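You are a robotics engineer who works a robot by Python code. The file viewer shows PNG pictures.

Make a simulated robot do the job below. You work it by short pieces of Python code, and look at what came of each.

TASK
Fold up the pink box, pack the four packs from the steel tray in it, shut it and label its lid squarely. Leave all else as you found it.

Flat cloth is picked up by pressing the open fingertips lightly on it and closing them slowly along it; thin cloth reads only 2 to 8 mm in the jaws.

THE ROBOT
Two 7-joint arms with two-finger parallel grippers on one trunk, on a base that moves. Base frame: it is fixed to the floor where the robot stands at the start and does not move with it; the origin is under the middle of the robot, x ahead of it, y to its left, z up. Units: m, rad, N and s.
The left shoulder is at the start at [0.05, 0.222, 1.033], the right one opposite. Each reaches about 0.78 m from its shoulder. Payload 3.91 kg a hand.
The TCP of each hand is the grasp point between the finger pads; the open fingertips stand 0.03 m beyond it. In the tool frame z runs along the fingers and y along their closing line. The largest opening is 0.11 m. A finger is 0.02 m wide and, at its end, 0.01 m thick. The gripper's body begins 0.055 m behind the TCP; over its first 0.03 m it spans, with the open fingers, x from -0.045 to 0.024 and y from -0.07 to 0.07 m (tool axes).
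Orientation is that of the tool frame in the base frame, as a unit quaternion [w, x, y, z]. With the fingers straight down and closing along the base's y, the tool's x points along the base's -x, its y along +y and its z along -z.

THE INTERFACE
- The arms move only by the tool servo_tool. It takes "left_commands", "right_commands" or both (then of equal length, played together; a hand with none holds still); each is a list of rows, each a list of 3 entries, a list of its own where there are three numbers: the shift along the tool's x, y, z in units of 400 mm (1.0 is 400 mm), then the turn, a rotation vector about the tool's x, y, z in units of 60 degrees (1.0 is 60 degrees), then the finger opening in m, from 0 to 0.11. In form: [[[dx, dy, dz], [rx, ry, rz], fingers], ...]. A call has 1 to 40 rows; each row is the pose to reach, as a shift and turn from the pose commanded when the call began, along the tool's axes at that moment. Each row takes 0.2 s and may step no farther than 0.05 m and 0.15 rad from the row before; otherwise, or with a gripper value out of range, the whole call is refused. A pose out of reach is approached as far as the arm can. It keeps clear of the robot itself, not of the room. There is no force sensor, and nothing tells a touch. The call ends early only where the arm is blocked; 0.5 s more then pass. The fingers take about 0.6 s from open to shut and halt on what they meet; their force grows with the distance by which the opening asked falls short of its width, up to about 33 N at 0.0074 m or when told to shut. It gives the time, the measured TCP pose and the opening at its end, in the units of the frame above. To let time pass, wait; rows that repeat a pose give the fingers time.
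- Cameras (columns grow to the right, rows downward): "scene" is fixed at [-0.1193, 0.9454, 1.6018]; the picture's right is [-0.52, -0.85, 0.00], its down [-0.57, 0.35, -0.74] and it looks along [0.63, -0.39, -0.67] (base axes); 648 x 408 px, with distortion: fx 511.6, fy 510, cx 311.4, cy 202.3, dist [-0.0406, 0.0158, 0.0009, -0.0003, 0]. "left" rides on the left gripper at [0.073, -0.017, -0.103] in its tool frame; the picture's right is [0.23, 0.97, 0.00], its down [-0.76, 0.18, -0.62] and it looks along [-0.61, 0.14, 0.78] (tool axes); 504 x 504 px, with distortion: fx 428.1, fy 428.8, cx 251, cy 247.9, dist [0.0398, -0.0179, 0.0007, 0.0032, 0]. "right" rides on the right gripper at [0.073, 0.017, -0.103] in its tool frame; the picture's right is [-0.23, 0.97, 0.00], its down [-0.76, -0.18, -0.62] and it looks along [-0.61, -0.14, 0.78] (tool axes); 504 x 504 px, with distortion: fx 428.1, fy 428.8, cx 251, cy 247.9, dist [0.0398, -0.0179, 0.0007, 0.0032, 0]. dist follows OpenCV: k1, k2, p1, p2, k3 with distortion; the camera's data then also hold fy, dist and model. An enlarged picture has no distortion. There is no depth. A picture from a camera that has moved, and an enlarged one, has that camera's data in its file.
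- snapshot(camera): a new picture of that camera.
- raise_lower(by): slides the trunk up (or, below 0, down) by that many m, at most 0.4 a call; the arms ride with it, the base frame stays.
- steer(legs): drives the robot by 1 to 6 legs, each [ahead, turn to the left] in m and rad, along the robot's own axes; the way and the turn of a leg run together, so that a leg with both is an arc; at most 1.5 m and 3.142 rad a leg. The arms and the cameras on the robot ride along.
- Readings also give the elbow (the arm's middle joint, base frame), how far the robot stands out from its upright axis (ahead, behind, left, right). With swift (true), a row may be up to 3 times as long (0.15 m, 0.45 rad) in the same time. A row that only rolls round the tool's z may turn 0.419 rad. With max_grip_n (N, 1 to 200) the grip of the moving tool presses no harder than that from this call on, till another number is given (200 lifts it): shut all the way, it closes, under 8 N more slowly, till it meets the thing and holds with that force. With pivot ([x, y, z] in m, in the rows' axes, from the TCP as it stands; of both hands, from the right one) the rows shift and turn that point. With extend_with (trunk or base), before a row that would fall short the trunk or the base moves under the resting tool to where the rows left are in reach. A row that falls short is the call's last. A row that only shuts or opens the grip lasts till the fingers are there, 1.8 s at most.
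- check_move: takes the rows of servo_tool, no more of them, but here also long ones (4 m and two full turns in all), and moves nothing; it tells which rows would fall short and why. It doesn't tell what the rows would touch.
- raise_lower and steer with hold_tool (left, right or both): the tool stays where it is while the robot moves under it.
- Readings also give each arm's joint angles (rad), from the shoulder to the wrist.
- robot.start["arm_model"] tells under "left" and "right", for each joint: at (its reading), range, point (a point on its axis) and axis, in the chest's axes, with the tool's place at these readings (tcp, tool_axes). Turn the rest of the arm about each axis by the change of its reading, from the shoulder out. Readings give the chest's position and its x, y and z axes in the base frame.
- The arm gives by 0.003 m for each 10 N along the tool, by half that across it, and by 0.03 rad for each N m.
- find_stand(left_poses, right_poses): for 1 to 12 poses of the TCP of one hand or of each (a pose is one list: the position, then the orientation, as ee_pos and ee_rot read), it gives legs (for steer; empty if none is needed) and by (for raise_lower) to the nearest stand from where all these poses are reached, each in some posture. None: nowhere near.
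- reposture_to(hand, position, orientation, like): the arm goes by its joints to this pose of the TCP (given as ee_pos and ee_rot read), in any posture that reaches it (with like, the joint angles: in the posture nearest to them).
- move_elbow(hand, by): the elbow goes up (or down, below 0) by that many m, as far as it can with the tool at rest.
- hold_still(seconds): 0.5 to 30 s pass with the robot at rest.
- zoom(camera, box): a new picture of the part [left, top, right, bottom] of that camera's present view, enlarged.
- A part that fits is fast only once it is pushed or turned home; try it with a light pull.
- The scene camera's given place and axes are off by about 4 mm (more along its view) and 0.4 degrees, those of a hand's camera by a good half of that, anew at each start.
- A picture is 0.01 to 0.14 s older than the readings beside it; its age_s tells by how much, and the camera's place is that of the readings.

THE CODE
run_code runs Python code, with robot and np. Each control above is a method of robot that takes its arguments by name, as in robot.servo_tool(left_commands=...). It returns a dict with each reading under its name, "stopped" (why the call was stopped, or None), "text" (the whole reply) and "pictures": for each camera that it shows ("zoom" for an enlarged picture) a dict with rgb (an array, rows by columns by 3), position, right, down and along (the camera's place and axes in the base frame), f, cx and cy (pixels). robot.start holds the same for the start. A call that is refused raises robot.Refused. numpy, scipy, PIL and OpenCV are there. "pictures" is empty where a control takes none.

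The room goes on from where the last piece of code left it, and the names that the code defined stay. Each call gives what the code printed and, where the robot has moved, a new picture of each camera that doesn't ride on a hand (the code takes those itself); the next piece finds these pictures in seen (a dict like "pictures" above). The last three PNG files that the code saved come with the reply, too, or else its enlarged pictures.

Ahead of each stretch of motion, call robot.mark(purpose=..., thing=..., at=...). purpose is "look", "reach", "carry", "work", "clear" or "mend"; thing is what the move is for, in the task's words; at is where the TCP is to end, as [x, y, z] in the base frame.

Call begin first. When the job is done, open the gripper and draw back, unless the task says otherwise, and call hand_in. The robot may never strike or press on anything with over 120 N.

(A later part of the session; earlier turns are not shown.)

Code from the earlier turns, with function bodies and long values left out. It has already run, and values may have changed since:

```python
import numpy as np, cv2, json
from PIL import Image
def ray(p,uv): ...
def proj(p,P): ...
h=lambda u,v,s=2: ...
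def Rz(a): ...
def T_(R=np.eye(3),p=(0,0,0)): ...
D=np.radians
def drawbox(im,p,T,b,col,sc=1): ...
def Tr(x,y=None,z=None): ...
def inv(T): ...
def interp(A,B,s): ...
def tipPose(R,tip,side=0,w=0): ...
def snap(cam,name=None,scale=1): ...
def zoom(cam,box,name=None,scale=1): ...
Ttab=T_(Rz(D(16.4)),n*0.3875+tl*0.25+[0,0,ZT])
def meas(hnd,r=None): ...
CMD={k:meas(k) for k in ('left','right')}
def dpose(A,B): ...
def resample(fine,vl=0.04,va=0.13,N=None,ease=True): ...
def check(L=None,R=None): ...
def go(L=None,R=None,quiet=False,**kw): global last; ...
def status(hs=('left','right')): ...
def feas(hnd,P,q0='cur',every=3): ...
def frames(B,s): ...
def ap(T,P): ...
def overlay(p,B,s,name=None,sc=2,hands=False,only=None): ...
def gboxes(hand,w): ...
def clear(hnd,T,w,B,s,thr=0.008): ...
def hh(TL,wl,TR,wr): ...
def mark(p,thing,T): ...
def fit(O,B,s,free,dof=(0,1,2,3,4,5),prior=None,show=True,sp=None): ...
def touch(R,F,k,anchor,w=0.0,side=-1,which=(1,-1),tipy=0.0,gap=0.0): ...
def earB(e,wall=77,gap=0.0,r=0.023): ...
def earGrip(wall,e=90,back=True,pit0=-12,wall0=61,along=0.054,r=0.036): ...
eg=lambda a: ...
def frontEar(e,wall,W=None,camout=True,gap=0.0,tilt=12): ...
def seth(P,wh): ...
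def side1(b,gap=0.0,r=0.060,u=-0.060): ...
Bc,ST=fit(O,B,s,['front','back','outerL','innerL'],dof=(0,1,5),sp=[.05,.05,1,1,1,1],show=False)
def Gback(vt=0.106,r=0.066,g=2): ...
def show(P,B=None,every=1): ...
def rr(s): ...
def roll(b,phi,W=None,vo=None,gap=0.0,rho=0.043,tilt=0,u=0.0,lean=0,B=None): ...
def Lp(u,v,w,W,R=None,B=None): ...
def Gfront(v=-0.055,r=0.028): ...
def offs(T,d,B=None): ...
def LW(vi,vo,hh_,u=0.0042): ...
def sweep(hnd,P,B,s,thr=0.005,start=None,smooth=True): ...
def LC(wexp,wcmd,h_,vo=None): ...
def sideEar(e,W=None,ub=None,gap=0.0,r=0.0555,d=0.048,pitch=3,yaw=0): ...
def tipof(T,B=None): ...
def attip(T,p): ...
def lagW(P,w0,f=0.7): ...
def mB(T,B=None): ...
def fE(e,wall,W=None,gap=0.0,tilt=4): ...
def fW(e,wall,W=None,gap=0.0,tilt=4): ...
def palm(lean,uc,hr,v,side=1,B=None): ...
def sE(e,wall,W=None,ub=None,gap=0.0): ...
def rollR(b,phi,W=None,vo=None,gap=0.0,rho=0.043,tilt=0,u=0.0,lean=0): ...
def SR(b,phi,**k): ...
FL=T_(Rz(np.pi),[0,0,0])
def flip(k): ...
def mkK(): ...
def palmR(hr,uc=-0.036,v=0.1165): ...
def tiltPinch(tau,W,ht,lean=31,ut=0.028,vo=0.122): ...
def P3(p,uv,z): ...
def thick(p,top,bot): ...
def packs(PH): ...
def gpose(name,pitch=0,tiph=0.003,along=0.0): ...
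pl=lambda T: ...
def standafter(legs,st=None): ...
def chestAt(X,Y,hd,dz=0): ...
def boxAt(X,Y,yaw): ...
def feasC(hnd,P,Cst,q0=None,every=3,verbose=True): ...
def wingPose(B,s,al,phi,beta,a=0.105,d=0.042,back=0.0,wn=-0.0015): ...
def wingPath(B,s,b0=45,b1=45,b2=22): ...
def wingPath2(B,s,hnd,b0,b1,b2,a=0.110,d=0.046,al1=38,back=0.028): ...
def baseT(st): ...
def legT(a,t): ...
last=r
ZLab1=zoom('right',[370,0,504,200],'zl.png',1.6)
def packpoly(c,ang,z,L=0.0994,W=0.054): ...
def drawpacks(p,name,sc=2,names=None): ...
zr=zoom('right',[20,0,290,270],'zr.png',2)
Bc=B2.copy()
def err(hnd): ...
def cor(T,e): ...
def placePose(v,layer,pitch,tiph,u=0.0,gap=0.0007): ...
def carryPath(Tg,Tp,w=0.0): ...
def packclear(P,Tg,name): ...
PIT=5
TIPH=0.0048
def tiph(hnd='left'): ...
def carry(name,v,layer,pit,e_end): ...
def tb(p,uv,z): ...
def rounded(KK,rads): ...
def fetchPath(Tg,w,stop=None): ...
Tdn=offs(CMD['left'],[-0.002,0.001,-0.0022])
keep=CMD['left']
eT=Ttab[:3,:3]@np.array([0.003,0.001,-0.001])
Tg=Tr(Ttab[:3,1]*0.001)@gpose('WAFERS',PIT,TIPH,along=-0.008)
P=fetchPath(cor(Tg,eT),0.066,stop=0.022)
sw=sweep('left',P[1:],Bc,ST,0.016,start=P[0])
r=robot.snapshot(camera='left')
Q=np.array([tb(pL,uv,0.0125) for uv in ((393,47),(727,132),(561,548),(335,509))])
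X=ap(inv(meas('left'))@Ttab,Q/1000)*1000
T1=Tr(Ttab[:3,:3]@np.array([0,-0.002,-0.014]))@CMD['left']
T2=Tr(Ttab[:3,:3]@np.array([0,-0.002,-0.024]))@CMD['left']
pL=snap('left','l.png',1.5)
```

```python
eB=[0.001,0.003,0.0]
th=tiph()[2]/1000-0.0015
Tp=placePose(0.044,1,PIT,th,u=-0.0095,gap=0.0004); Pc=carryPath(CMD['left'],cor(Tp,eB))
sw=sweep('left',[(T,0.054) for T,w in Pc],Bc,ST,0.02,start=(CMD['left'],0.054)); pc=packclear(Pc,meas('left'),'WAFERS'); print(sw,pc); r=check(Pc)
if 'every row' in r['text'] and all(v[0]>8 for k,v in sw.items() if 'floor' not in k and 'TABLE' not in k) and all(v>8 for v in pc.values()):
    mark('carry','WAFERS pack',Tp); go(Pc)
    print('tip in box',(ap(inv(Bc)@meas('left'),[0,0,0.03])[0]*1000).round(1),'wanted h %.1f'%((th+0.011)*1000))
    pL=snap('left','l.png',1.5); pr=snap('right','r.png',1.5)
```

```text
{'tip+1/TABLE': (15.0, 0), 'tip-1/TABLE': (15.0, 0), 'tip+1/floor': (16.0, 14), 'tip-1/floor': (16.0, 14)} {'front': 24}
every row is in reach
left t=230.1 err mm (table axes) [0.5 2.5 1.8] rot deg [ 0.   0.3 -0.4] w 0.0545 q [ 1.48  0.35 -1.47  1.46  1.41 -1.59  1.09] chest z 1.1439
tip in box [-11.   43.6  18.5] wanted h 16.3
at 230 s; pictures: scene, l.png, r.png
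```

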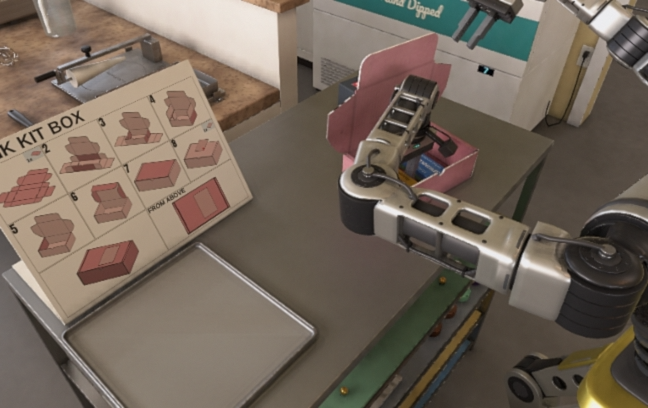

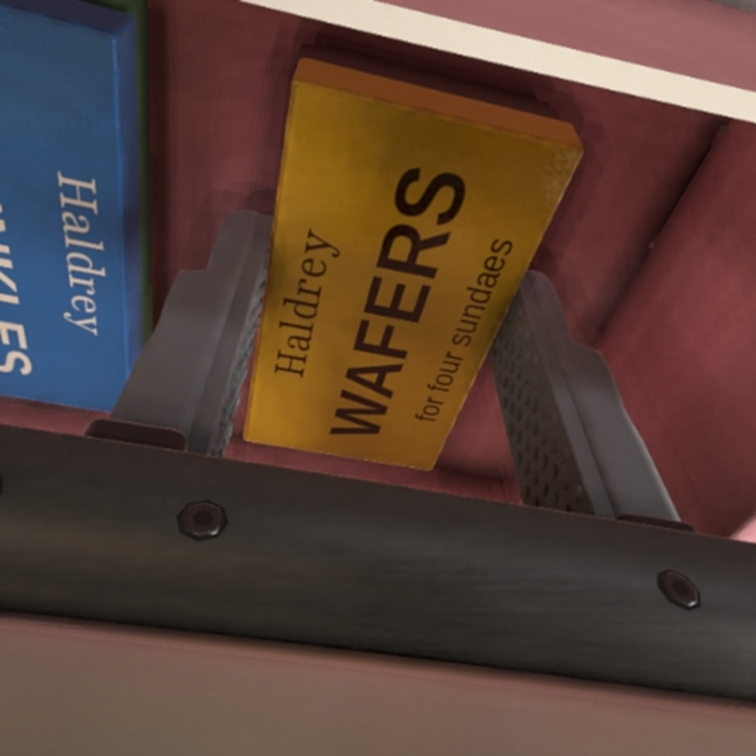

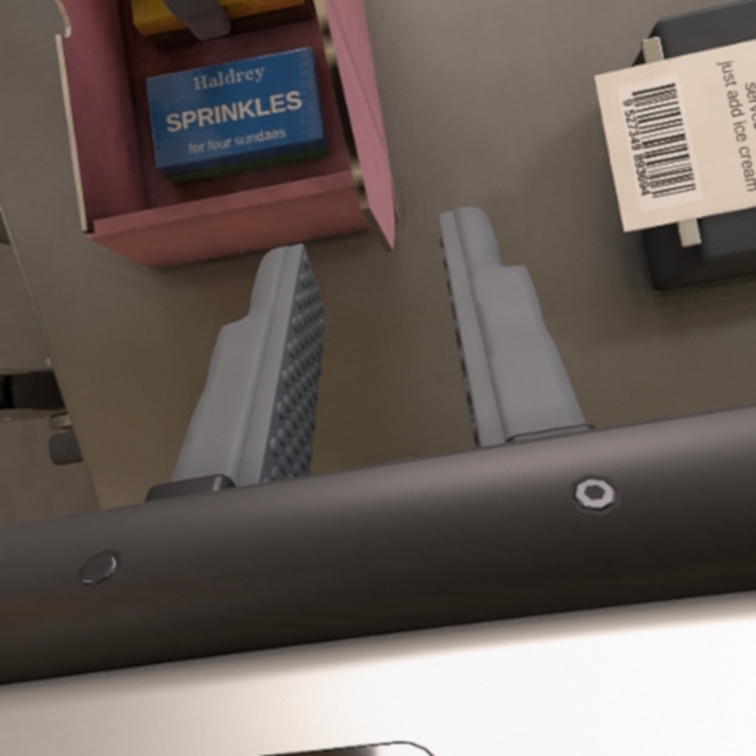

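```python
Tdn=offs(CMD['left'],[0.001,0,-0.002])
ALS=180-ST['back']-ST['lid']; print(ALS)
TLw=wingPose(Bc,ST,ALS,0,42,0.110,0.046,0.052)[0]@FL
t0=ap(inv(Bc)@Tdn,[0,0,0.03])[0]
K1=tipPose(interp(Tdn,TLw,0.06)[:3,:3],ap(Bc,[t0[0]-0.003,t0[1]+0.004,0.10])[0])
K2=tipPose(interp(Tdn,TLw,0.62)[:3,:3],ap(Bc,[0.0,0.17,0.205])[0])
KK=[(Tdn,0.068),(K1,0.066),(K2,0.04),(TLw,0.03)]
P=[(Tdn,0.068)]+resample(rounded(KK,(0.03,0.06)),vl=0.045,va=0.135)
show(P); print(sweep('left',P[1:],Bc,ST,0.02,start=P[0])); r=check([(Tdn,0)]+P); _=feas('left',P,every=4)
```

```text
87.3
0 [-10.  41.  15.] z [ 0.09 -0.   -1.  ] x [-1.    0.   -0.09] w 0.068
1 [-10.  42.  36.] z [ 0.1  -0.01 -1.  ] x [-1.    0.02 -0.1 ] w 0.067
2 [-12.  45.  79.] z [ 0.11 -0.03 -0.99] x [-0.99  0.07 -0.11] w 0.066
3 [-11.  59. 110.] z [ 0.14 -0.08 -0.99] x [-0.97  0.17 -0.16] w 0.063
4 [ -9.  76. 125.] z [ 0.17 -0.13 -0.98] x [-0.94  0.28 -0.2 ] w 0.060
5 [ -6.  93. 140.] z [ 0.19 -0.19 -0.96] x [-0.89  0.38 -0.25] w 0.056
6 [ -5. 110. 154.] z [ 0.21 -0.25 -0.95] x [-0.83  0.47 -0.31] w 0.053
7 [ -3. 127. 168.] z [ 0.22 -0.3  -0.93] x [-0.76  0.55 -0.36] w 0.049
8 [ -0. 142. 181.] z [ 0.21 -0.36 -0.91] x [-0.67  0.62 -0.41] w 0.046
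9 [  5. 155. 193.] z [ 0.21 -0.42 -0.88] x [-0.58  0.68 -0.46] w 0.043
10 [ 13. 166. 202.] z [ 0.19 -0.47 -0.86] x [-0.48  0.72 -0.5 ] w 0.040
11 [ 23. 174. 208.] z [ 0.17 -0.53 -0.83] x [-0.37  0.75 -0.55] w 0.037
12 [ 36. 179. 213.] z [ 0.14 -0.57 -0.81] x [-0.26  0.77 -0.59] w 0.035
13 [ 50. 183. 216.] z [ 0.1  -0.62 -0.78] x [-0.14  0.77 -0.62] w 0.033
14 [ 64. 187. 220.] z [ 0.06 -0.65 -0.76] x [-0.03  0.76 -0.65] w 0.031
15 [ 71. 189. 221.] z [ 0.04 -0.67 -0.74] x [ 0.03  0.74 -0.67] w 0.030
{'fing+1/rimL': (19.0, 0), 'fing+1/innerL': (19.0, 0)}
every row is in reach
        0 [ 1.46  0.35 -1.44  1.47  1.38 -1.61  1.1 ] mg 0.40 jump 0.00 elb [ 0.34  0.3  -0.03]
        4 [ 1.61  0.53 -1.3   1.6   1.52 -1.65  0.76] mg 0.35 jump 0.15 elb [0.32 0.36 0.02]
        8 [ 1.54  0.76 -1.06  1.6   1.65 -1.63  0.09] mg 0.38 jump 0.18 elb [0.28 0.41 0.  ]
       12 [ 1.49  0.71 -0.88  1.24  1.76 -1.71 -0.66] mg 0.29 jump 0.19 elb [ 0.29  0.4  -0.01]
       15 [ 1.59  0.53 -0.88  0.76  1.79 -1.82 -1.21] mg 0.18 jump 0.22 elb [0.31 0.36 0.02]
at 230 s; pictures: scene
```

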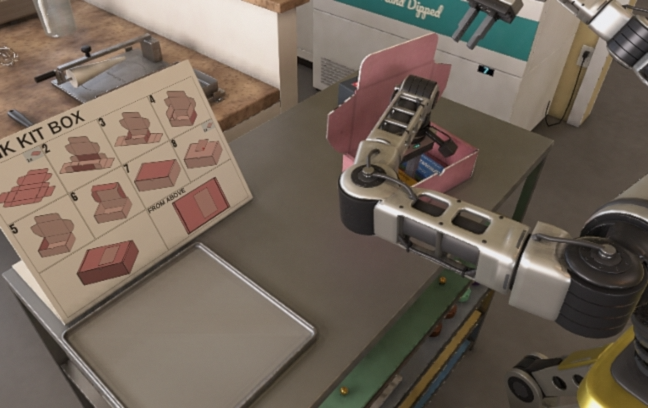

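```python
mark('clear','WAFERS pack',Tdn); go([(Tdn,0.0)]+P[:1],quiet=True)
mark('reach','left wing of the lid',wingPose(Bc,ST,ALS,0,42,0.110,0.046,0)[0]); go(P[1:]); status(['right'])
pL=snap('left'); overlay(pL,Bc,ST,'l.png',2,only=['lid','tuck','wingL','rimL','outerL'])
pr=snap('right'); overlay(pr,Bc,ST,'r.png',2,only=['lid','tuck','wingR','rimR','outerR'])
zb=zoom('scene',[290,20,510,230],'zb.png',2)
```

```text
left t=234.5 err mm (table axes) [ 1.   1.3 -1.8] rot deg [-0.1  0.4 -0.5] w 0.0306 q [ 1.63  0.54 -0.98  0.72  1.87 -1.8  -1.24] chest z 1.1443
right t=234.5 err mm (table axes) [-0.5  0.5  1.4] rot deg [-0.  -0.3 -0.1] w 0.03 q [ 1.72  0.52 -1.19  0.71 -1.12  1.73 -1.24] chest z 1.1443
at 234 s; pictures: scene, l.png, r.png, zb.png
```

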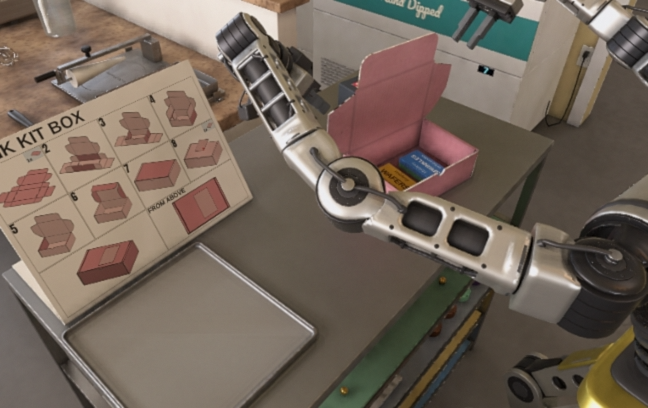

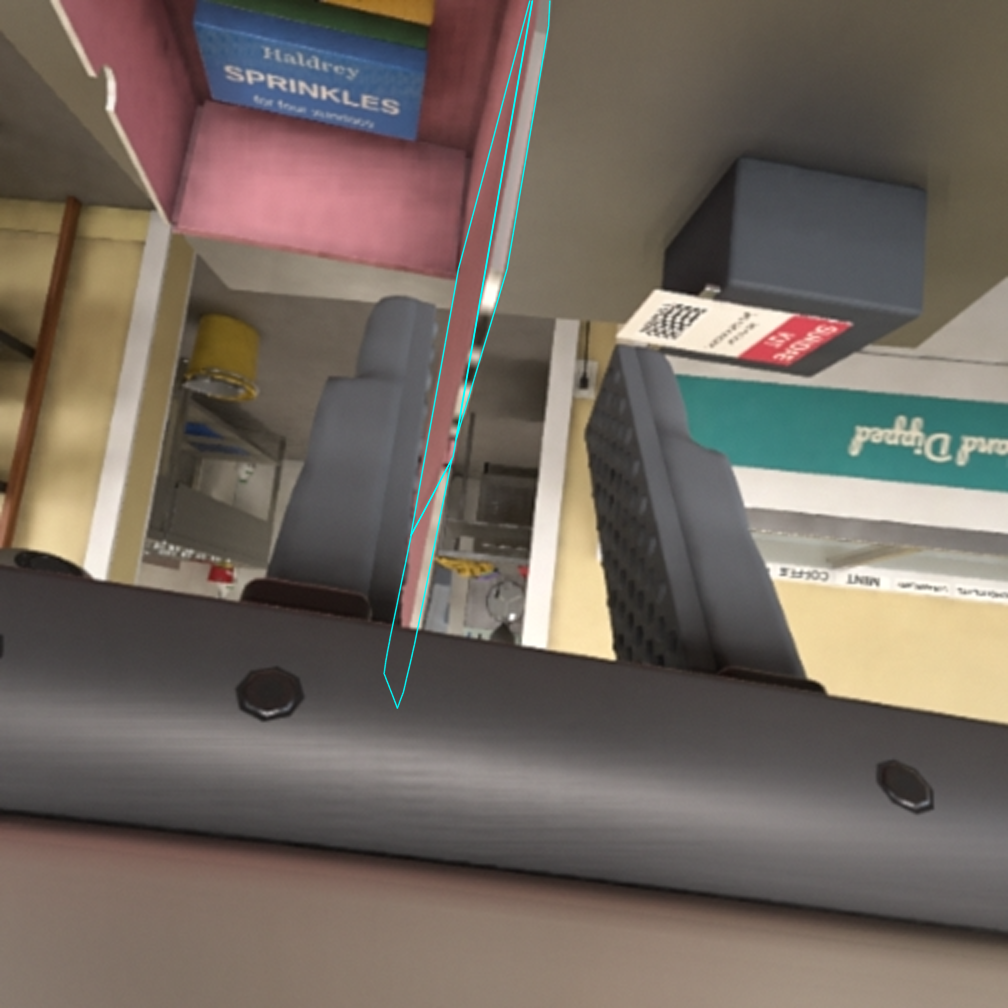

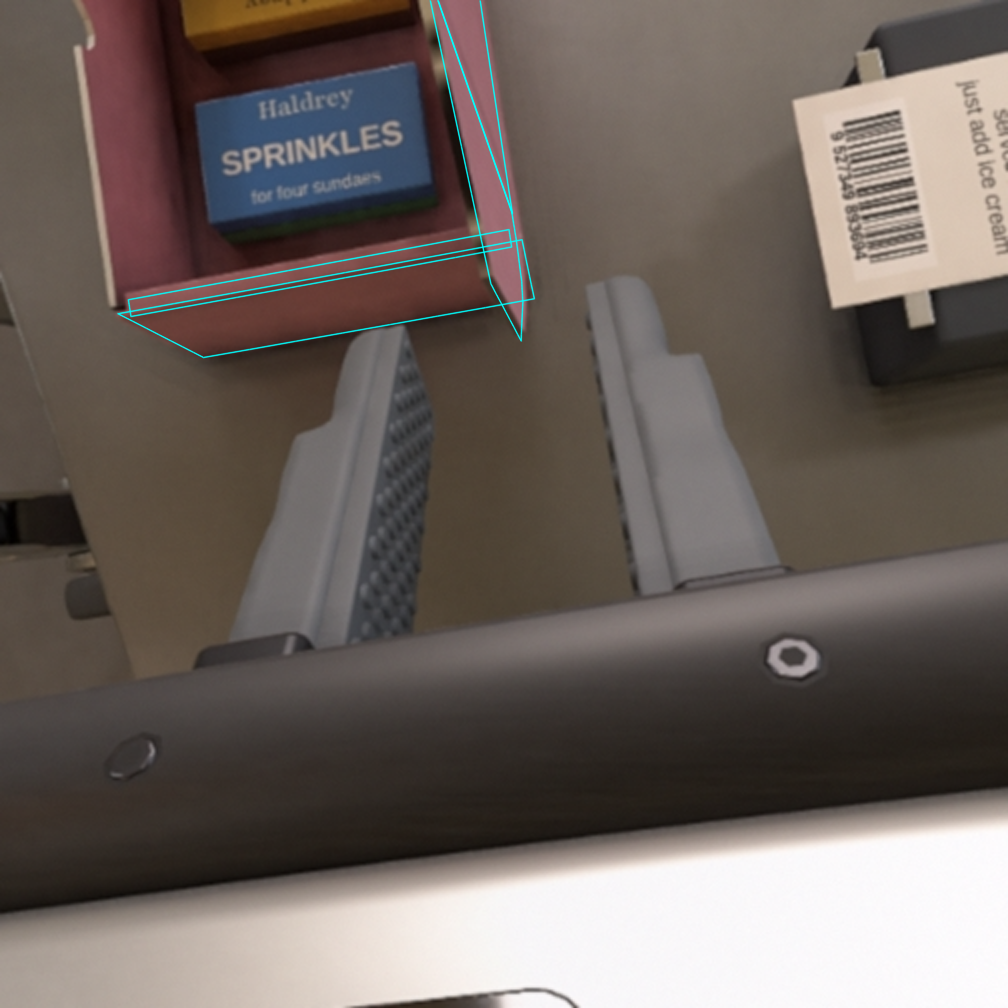

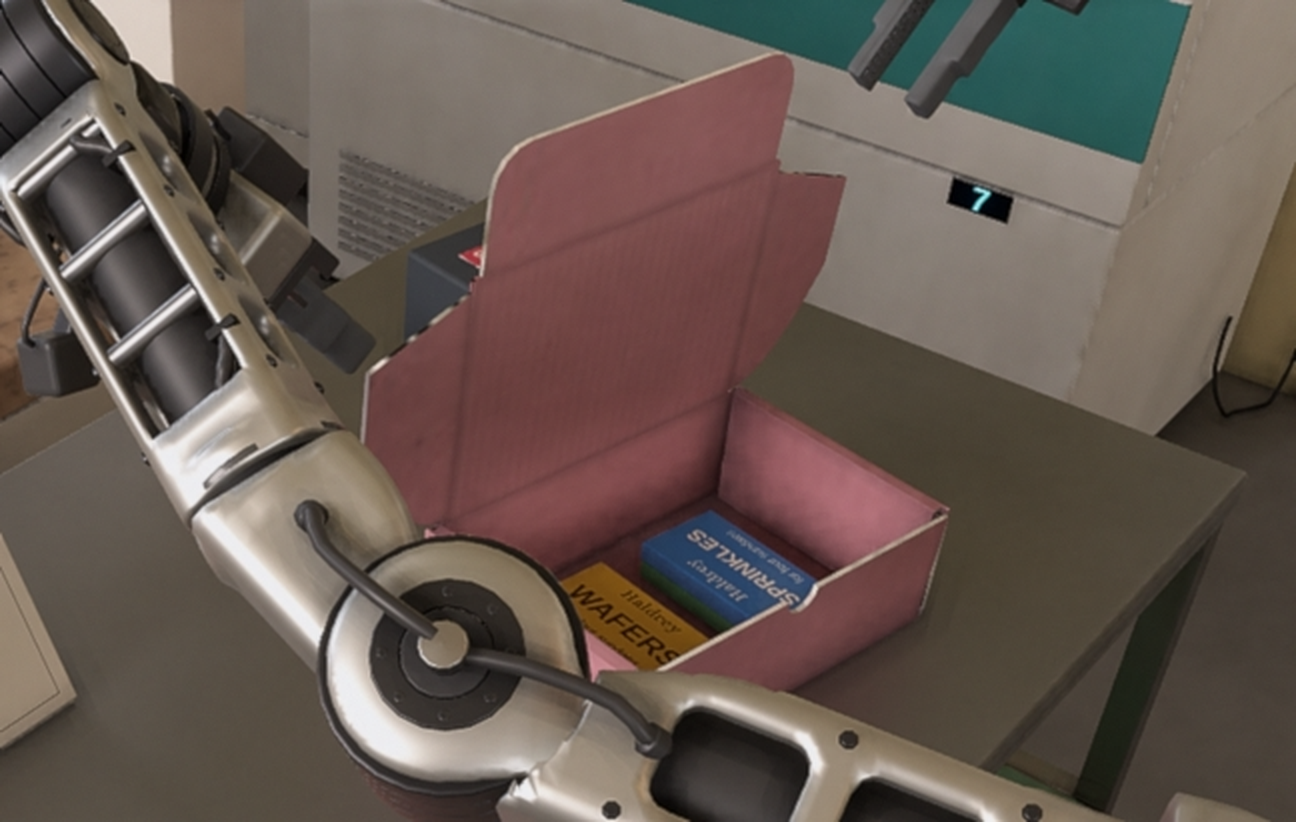

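```python
F=frames(Bc,ST)
for nm,k,m in (('wing corner','wingR',(272,172,0)),('wing low','wingR',(217,172,0)),('wing root','wingR',(294,108,0)),('tuck c','tuck',(363,-97,0)),('tuck c2','tuck',(350,-104,0))):
    print(nm,(proj(pr,ap(F[k],np.array(m)/1000))*2).round(0))
print('cam in box',(ap(inv(Bc),pr['position'])*1000).round(0),(ap(inv(Bc),pL['position'])*1000).round(0))
ZLab2=zoom('left',[300,70,480,250],'zl.png',2); PLab2=pL
zwl=zoom('left',[60,0,340,280],'zwl.png',2)
zwr=zoom('right',[190,60,320,190],'zwr.png',2)
```

```text
wing corner [[490. 284.]]
wing low [[520. 341.]]
wing root [[417. -58.]]
tuck c [[ 258. -524.]]
tuck c2 [[ 306. -366.]]
cam in box [[  85. -233.  380.]] [[ 52. 335. 267.]]
at 234 s; pictures: zl.png, zwl.png, zwr.png
```

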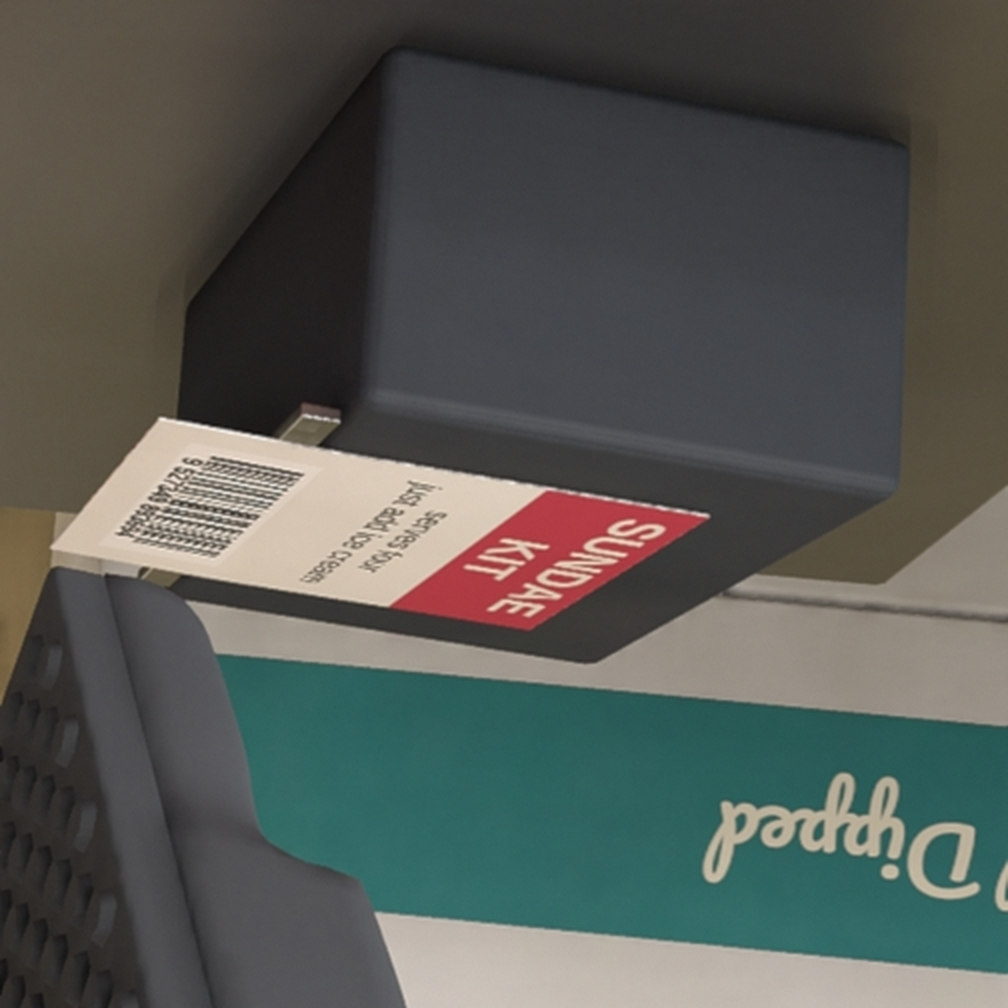

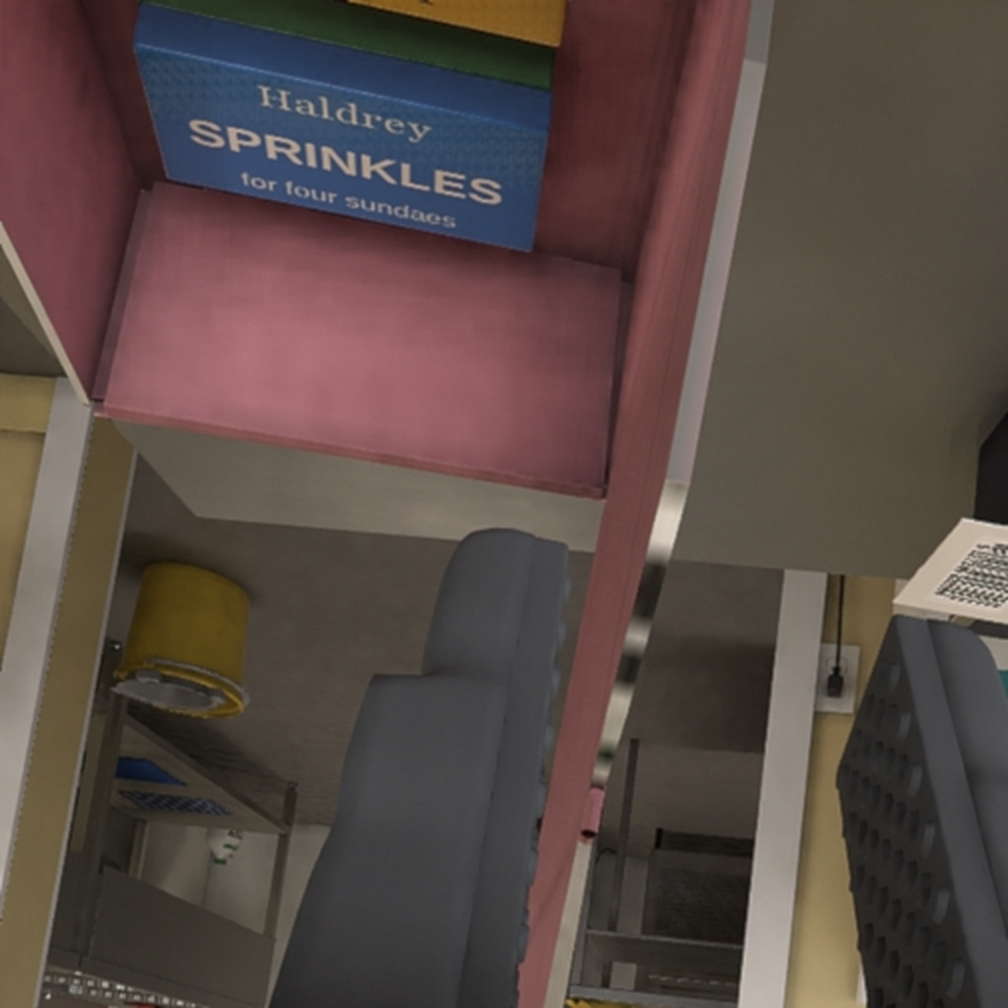

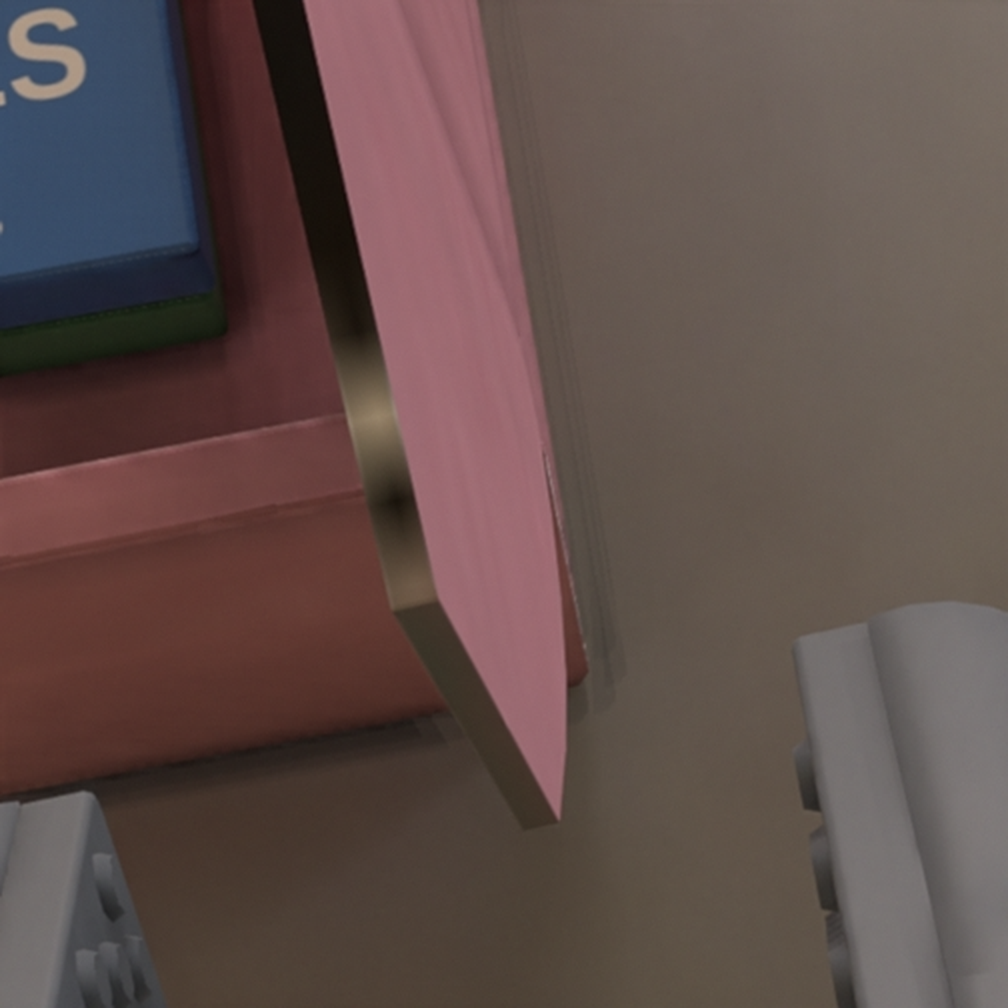

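```python
O=[(zr,2,'front',(-150.2,-116,-3),(130,570)),(zr,2,'front',[(-150.2,-116,-3),(-150.2,116,-3)],(67,90)),
   (zr,2,'rimR',(-74.3,199.5+1.5,-3),(160,545)),(zr,2,'rimR',[(-74,199.5+1.5,-3),(74,199.5+1.5,-3)],(797,420)),
   (zwr,2,'wingR',(272,172,0),(394,611)),(zwr,2,'wingR',(217,172,-3),(560,821)),(zwr,2,'wingR',[(294,108,0),(272,172,0)],(252,0)),
   (zwl,2,'wingL',(217,172,0),(743,59)),(zwl,2,'wingL',(272,172,0),(663,480)),(zwl,2,'lid',(299,108,-1.5),(592,818)),
   (zwl,2,'rimR',(-74.3,201,-3),(103,405)),(zwl,2,'rimR',(74.3,201,-3),(604,487)),(zwl,2,'front',(-150.2,-116,-1.5),(88,402)),
   (zb,2,'front',(-150.2,-116,-3),(948,514)),(zb,2,'wingL',(272,172,0),(369,377)),(zb,2,'wingR',(272,172,0),(845,178)),
   (zb,2,'tuck',[(368.5,84,0),(368.5,-84,0)],(540,138)),(zb,2,'tuck',[(368.5,84,0),(368.5,-84,0)],(760,59))]
B2,s2=fit(O,Bc,ST,['front','lid','wingL','wingR','tuck'],dof=(0,1,5))
print((inv(Bc)@B2)[:3,3]*1000)
B3,s3=fit(O[:13],Bc,ST,['front','lid','wingL','wingR'],dof=(0,1,5),show=False)
B3,s3=fit(O[:7],Bc,ST,['front','lid','wingR'],dof=(0,1,5),show=False)
B3,s3=fit(O[7:13],Bc,ST,['front','lid','wingL'],dof=(0,1,5),show=False)
def tri2(p1,a,s1,p2,b,s2_):
    o1,v1=ray(p1,h(*a,s1)); o2,v2=ray(p2,h(*b,s2_)); t=np.linalg.lstsq(np.c_[v1,-v2],o2-o1,rcond=None)[0]
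    A=o1+v1*t[0]; Bq=o2+v2*t[1]; return (A+Bq)/2,np.linalg.norm(A-Bq)
for a,b in (((351,202),(161,419)),((433,620),(51,548))):
    X,m=tri2(ZLab1,a,1.6,ZLab2,b,2); print((ap(inv(Ttab),X)[0]*1000).round(1),'miss %.1f'%(m*1000))
```

```text
front [-150.2 -116.    -3. ] 2.0
  front [-150.2 -116.    -3.  -150.2  116.    -3. ] 1.6
  rimR [-74.3 201.   -3. ] 0.3
  rimR [-74. 201.  -3.  74. 201.  -3.] 0.1
  wingR [272. 172.   0.] 0.2
  wingR [217. 172.  -3.] 0.8
  wingR [294. 108.   0. 272. 172.   0.] 1.3
  wingL [217. 172.   0.] 2.8
  wingL [272. 172.   0.] 1.5
  lid [299.  108.   -1.5] 0.6
  rimR [-74.3 201.   -3. ] 1.6
  rimR [ 74.3 201.   -3. ] 0.9
  front [-150.2 -116.    -1.5] 0.8
  front [-150.2 -116.    -3. ] 3.2
  wingL [272. 172.   0.] 1.0
  wingR [272. 172.   0.] 3.2
  tuck [368.5  84.    0.  368.5 -84.    0. ] 0.1
  tuck [368.5  84.    0.  368.5 -84.    0. ] 0.1
box in table frame mm [181.7 -95.3   3. ] rot deg [  0.    0.  -11.1] {'front': np.float64(88.1), 'lid': np.float64(4.4), 'wingL': np.float64(0.6), 'wingR': np.float64(0.7), 'tuck': np.float64(1.2)}
[0.3352 0.4804 0.    ]
box in table frame mm [181.8 -95.5   3. ] rot deg [  0.    0.  -11.2] {'front': np.float64(87.2), 'lid': np.float64(4.5), 'wingL': np.float64(0.5), 'wingR': np.float64(0.9)}
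box in table frame mm [181.6 -94.7   3. ] rot deg [  0.    0.  -11.3] {'front': np.float64(87.0), 'lid': np.float64(4.8), 'wingR': np.float64(-0.3)}
box in table frame mm [181.7 -98.8   3. ] rot deg [  0.    0.  -11.4] {'front': np.float64(87.6), 'lid': np.float64(4.6), 'wingL': np.float64(1.1)}
[ 340.8 -219.1   77.5] miss 2.0
[ 326.2 -293.1   77.7] miss 1.7
at 234 s; pictures: none, as the robot has not moved
```

```python
Bc=B2@T_(Rz(D(-0.1)),[0,0,0]); ST.update(front=87.5,lid=4.5,wingL=0.5,wingR=0.5,tuck=1.2)
ALS=180-ST['back']-ST['lid']; AW,DW=0.107,0.046; PHI=103; AL1=39
eL=err('left'); eR=err('right')
def wingPair(al,ph,be,back=0.0):
    T,s2=wingPose(Bc,ST,al,ph,be,AW,DW,back); s2['wingR']=s2['wingL']
    return T@FL,mB(T),s2
def wingRows(S):
    PL=[];PR=[];worst={}
    for al,ph,be,k,w in S:
        TL,TR,s2=wingPair(al,ph,be,k); PL.append((cor(TL,eL),w)); PR.append((cor(TR,eR),w))
        for hnd,T in (('left',TL),('right',TR)):
            for e in clear(hnd,T,w,Bc,s2,0.015):
                kk,dd=e.rsplit(' ',1)
                if 'wing' in kk and ('tip' in kk or 'fing' in kk): continue
                if hnd[0]+kk not in worst or float(dd)<worst[hnd[0]+kk][0]: worst[hnd[0]+kk]=(float(dd),len(PL)-1)
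    print(worst); return PL,PR
def easef(n):
    w=np.ones(n); w[0]=w[-1]=0.5; return np.cumsum(w)/w.sum()
S1=[(ALS,0,42,0.036,0.028),(ALS,0,42,0.012,0.022),(ALS,0,42,0.0,0.014),(ALS,0,42,0.0,0.006)]
S2=[(ALS,PHI*f,42-18*f,0,0.006) for f in easef(15)]
S3=[(ALS+(AL1-ALS)*f,PHI,24-18*f,0,0.006) for f in easef(8)]
PL,PR=wingRows(S1+S2+S3); check(PL,PR)
for Pp,c in ((PL,CMD['left']),(PR,CMD['right'])):
    Ts=[c]+[T for T,w in Pp]; print('max step',np.max([dpose(a,b) for a,b in zip(Ts[:-1],Ts[1:])],0).round(3))
_=feas('left',PL,every=6); _=feas('right',PR,every=6)
print(min(hh(a[0],a[1],b[0],b[1]) for a,b in zip(PL[::3],PR[::3])))
show(PL,every=3)
```

```text
{'lmotor/tuck': (3.0, 26), 'lrail/tuck': (14.0, 26), 'rrail/tuck': (14.0, 26)}
every row is in reach
max step [0.024 0.13 ]
max step [0.033 0.13 ]
        0 [ 1.57  0.59 -0.99  0.89  1.89 -1.72 -1.17] mg 0.28 jump 0.00 elb [0.31 0.37 0.01]
        6 [ 1.35  0.69 -0.81  1.37  1.64 -1.54 -0.64] mg 0.47 jump 0.19 elb [ 0.29  0.4  -0.04]
       12 [ 1.5   0.74 -1.08  1.8   1.29 -1.51  0.5 ] mg 0.50 jump 0.19 elb [ 0.28  0.41 -0.01]
       18 [ 1.71  0.47 -1.33  1.64  1.24 -1.76  1.32] mg 0.25 jump 0.18 elb [0.32 0.34 0.04]
       24 [ 1.48  0.65 -1.39  2.24  0.7  -1.72  1.69] mg 0.27 jump 0.14 elb [ 0.3   0.39 -0.02]
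       26 [ 1.36  0.67 -1.43  2.32  0.46 -1.72  1.74] mg 0.19 jump 0.16 elb [ 0.29  0.39 -0.05]
        0 [ 1.64  0.58 -1.19  0.9  -1.11  1.62 -1.16] mg 0.39 jump 0.00 elb [0.31 0.37 0.03]
        6 [ 1.47  0.7  -1.05  1.37 -1.39  1.4  -0.62] mg 0.61 jump 0.20 elb [ 0.29  0.4  -0.01]
       12 [ 1.61  0.7  -1.25  1.77 -1.82  1.42  0.57] mg 0.58 jump 0.20 elb [0.29 0.4  0.02]
       18 [ 1.79  0.4  -1.44  1.59 -1.84  1.68  1.37] mg 0.32 jump 0.18 elb [0.32 0.32 0.06]
       24 [ 1.6   0.56 -1.52  2.19 -2.4   1.67  1.8 ] mg 0.33 jump 0.14 elb [0.31 0.36 0.01]
       26 [ 1.49  0.58 -1.57  2.27 -2.64  1.7   1.85] mg 0.22 jump 0.16 elb [ 0.31  0.37 -0.02]
0.03971138609250119
0 [ 69. 177. 208.] z [ 0.05 -0.67 -0.74] x [ 0.04  0.74 -0.67] w 0.028
3 [ 71. 153. 181.] z [ 0.05 -0.67 -0.74] x [ 0.04  0.74 -0.67] w 0.006
6 [ 56. 150. 181.] z [ 0.24 -0.59 -0.77] x [-0.21  0.74 -0.64] w 0.006
9 [ 41. 142. 180.] z [ 0.42 -0.44 -0.8 ] x [-0.5   0.62 -0.6 ] w 0.006
12 [ 30. 128. 179.] z [ 0.51 -0.24 -0.83] x [-0.73  0.4  -0.56] w 0.006
15 [ 25. 111. 179.] z [ 0.51 -0.04 -0.86] x [-0.86  0.08 -0.51] w 0.006
18 [ 26.  96. 179.] z [ 0.45  0.09 -0.89] x [-0.86 -0.21 -0.46] w 0.006
21 [ -2.  96. 159.] z [ 0.61  0.07 -0.79] x [-0.76 -0.21 -0.61] w 0.006
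24 [-27.  96. 126.] z [ 0.77  0.04 -0.64] x [-0.61 -0.22 -0.76] w 0.006
26 [-34.  96. 107.] z [ 0.84  0.02 -0.55] x [-0.53 -0.22 -0.82] w 0.006
at 234 s; pictures: scene
```

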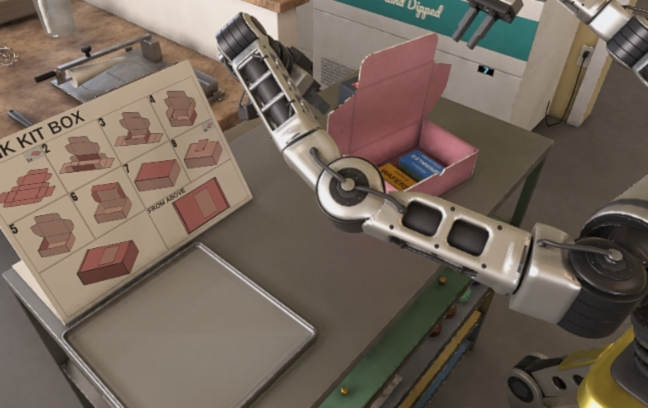

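```python
mark('reach','wings of the lid',PL[3][0]); go(PL[:4],PR[:4],max_grip_n=15)
pL=snap('left','l0.png',1); pr=snap('right','r0.png',1)
ok=abs(last['left_grip_width']-0.006)<0.003 and abs(last['right_grip_width']-0.006)<0.003
if ok:
    mark('work','wings of the lid',PL[18][0]); go(PL[4:19],PR[4:19])
    ST.update(wingL=PHI-2,wingR=PHI-2)
    a=snap('left'); b=snap('right')
    Image.fromarray(np.vstack([np.hstack([pL['rgb'],pr['rgb']]),np.hstack([overlay(a,Bc,ST,None,1),overlay(b,Bc,ST,None,1)])])).save('lr.png')
    zb=zoom('scene',[290,20,510,230]); overlay(zb,Bc,ST,'zb.png',2)
```

```text
left t=236.7 err mm (table axes) [ 0.8  0.4 -1.5] rot deg [-0.   0.2 -0.5] w 0.0071 q [ 1.52  0.58 -1.01  0.94  1.89 -1.65 -1.15] chest z 1.1428
right t=236.7 err mm (table axes) [0.8 1.9 1.7] rot deg [-0.1 -0.   0.2] w 0.0059 q [ 1.6   0.56 -1.19  0.95 -1.13  1.54 -1.13] chest z 1.1428
left t=240.2 err mm (table axes) [ 3.2  2.9 -0.4] rot deg [ 0.2 -0.  -0.2] w 0.0053 q [ 1.69  0.47 -1.29  1.63  1.22 -1.78  1.3 ] chest z 1.1431
right t=240.2 err mm (table axes) [-0.3  2.1  1. ] rot deg [-0.1 -0.  -0.1] w 0.0064 q [ 1.82  0.4  -1.48  1.58 -1.81  1.66  1.37] chest z 1.1431
at 240 s; pictures: scene, r0.png, lr.png, zb.png
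```

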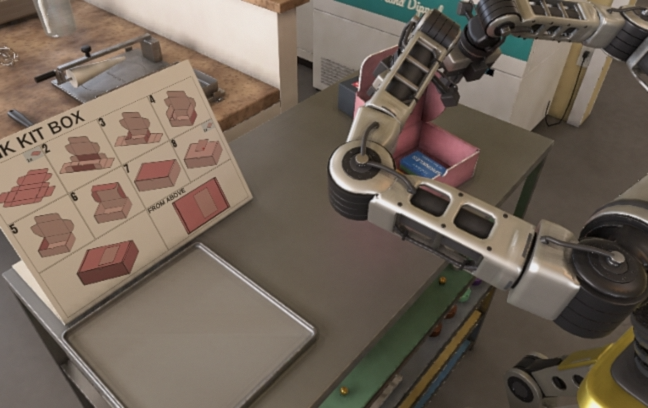

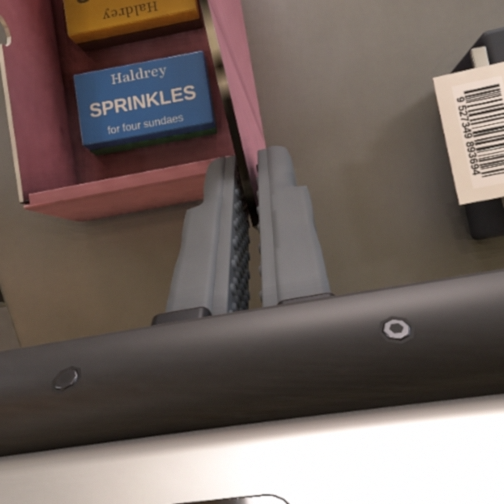

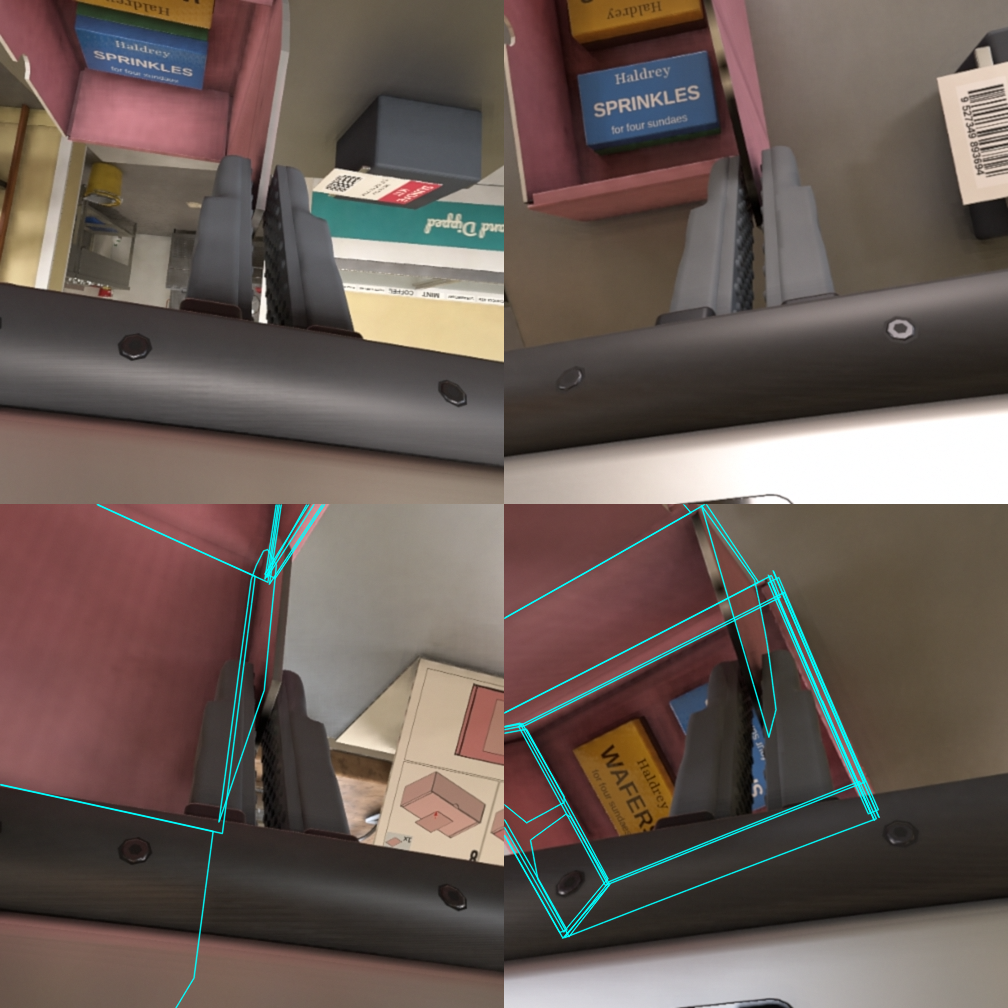

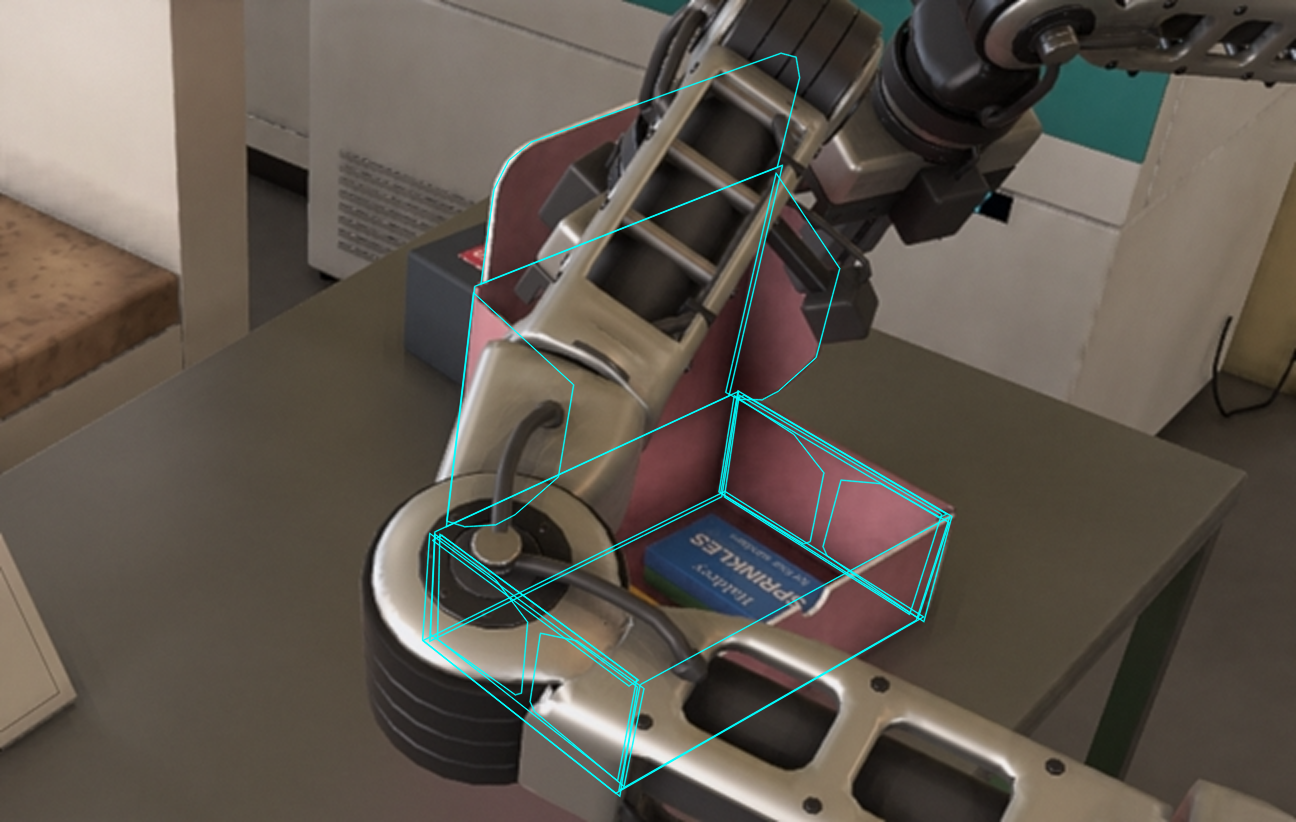

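```python
zl=zoom('left',[150,0,380,230],'zl.png',2); zr2=zoom('right',[0,0,430,430],'zr.png',2)
Image.fromarray(cv2.resize(zb['rgb'],None,fx=2,fy=2,interpolation=cv2.INTER_CUBIC)).save('zb0.png')
```

```text
at 240 s; pictures: zl.png, zr.png, zb0.png
```

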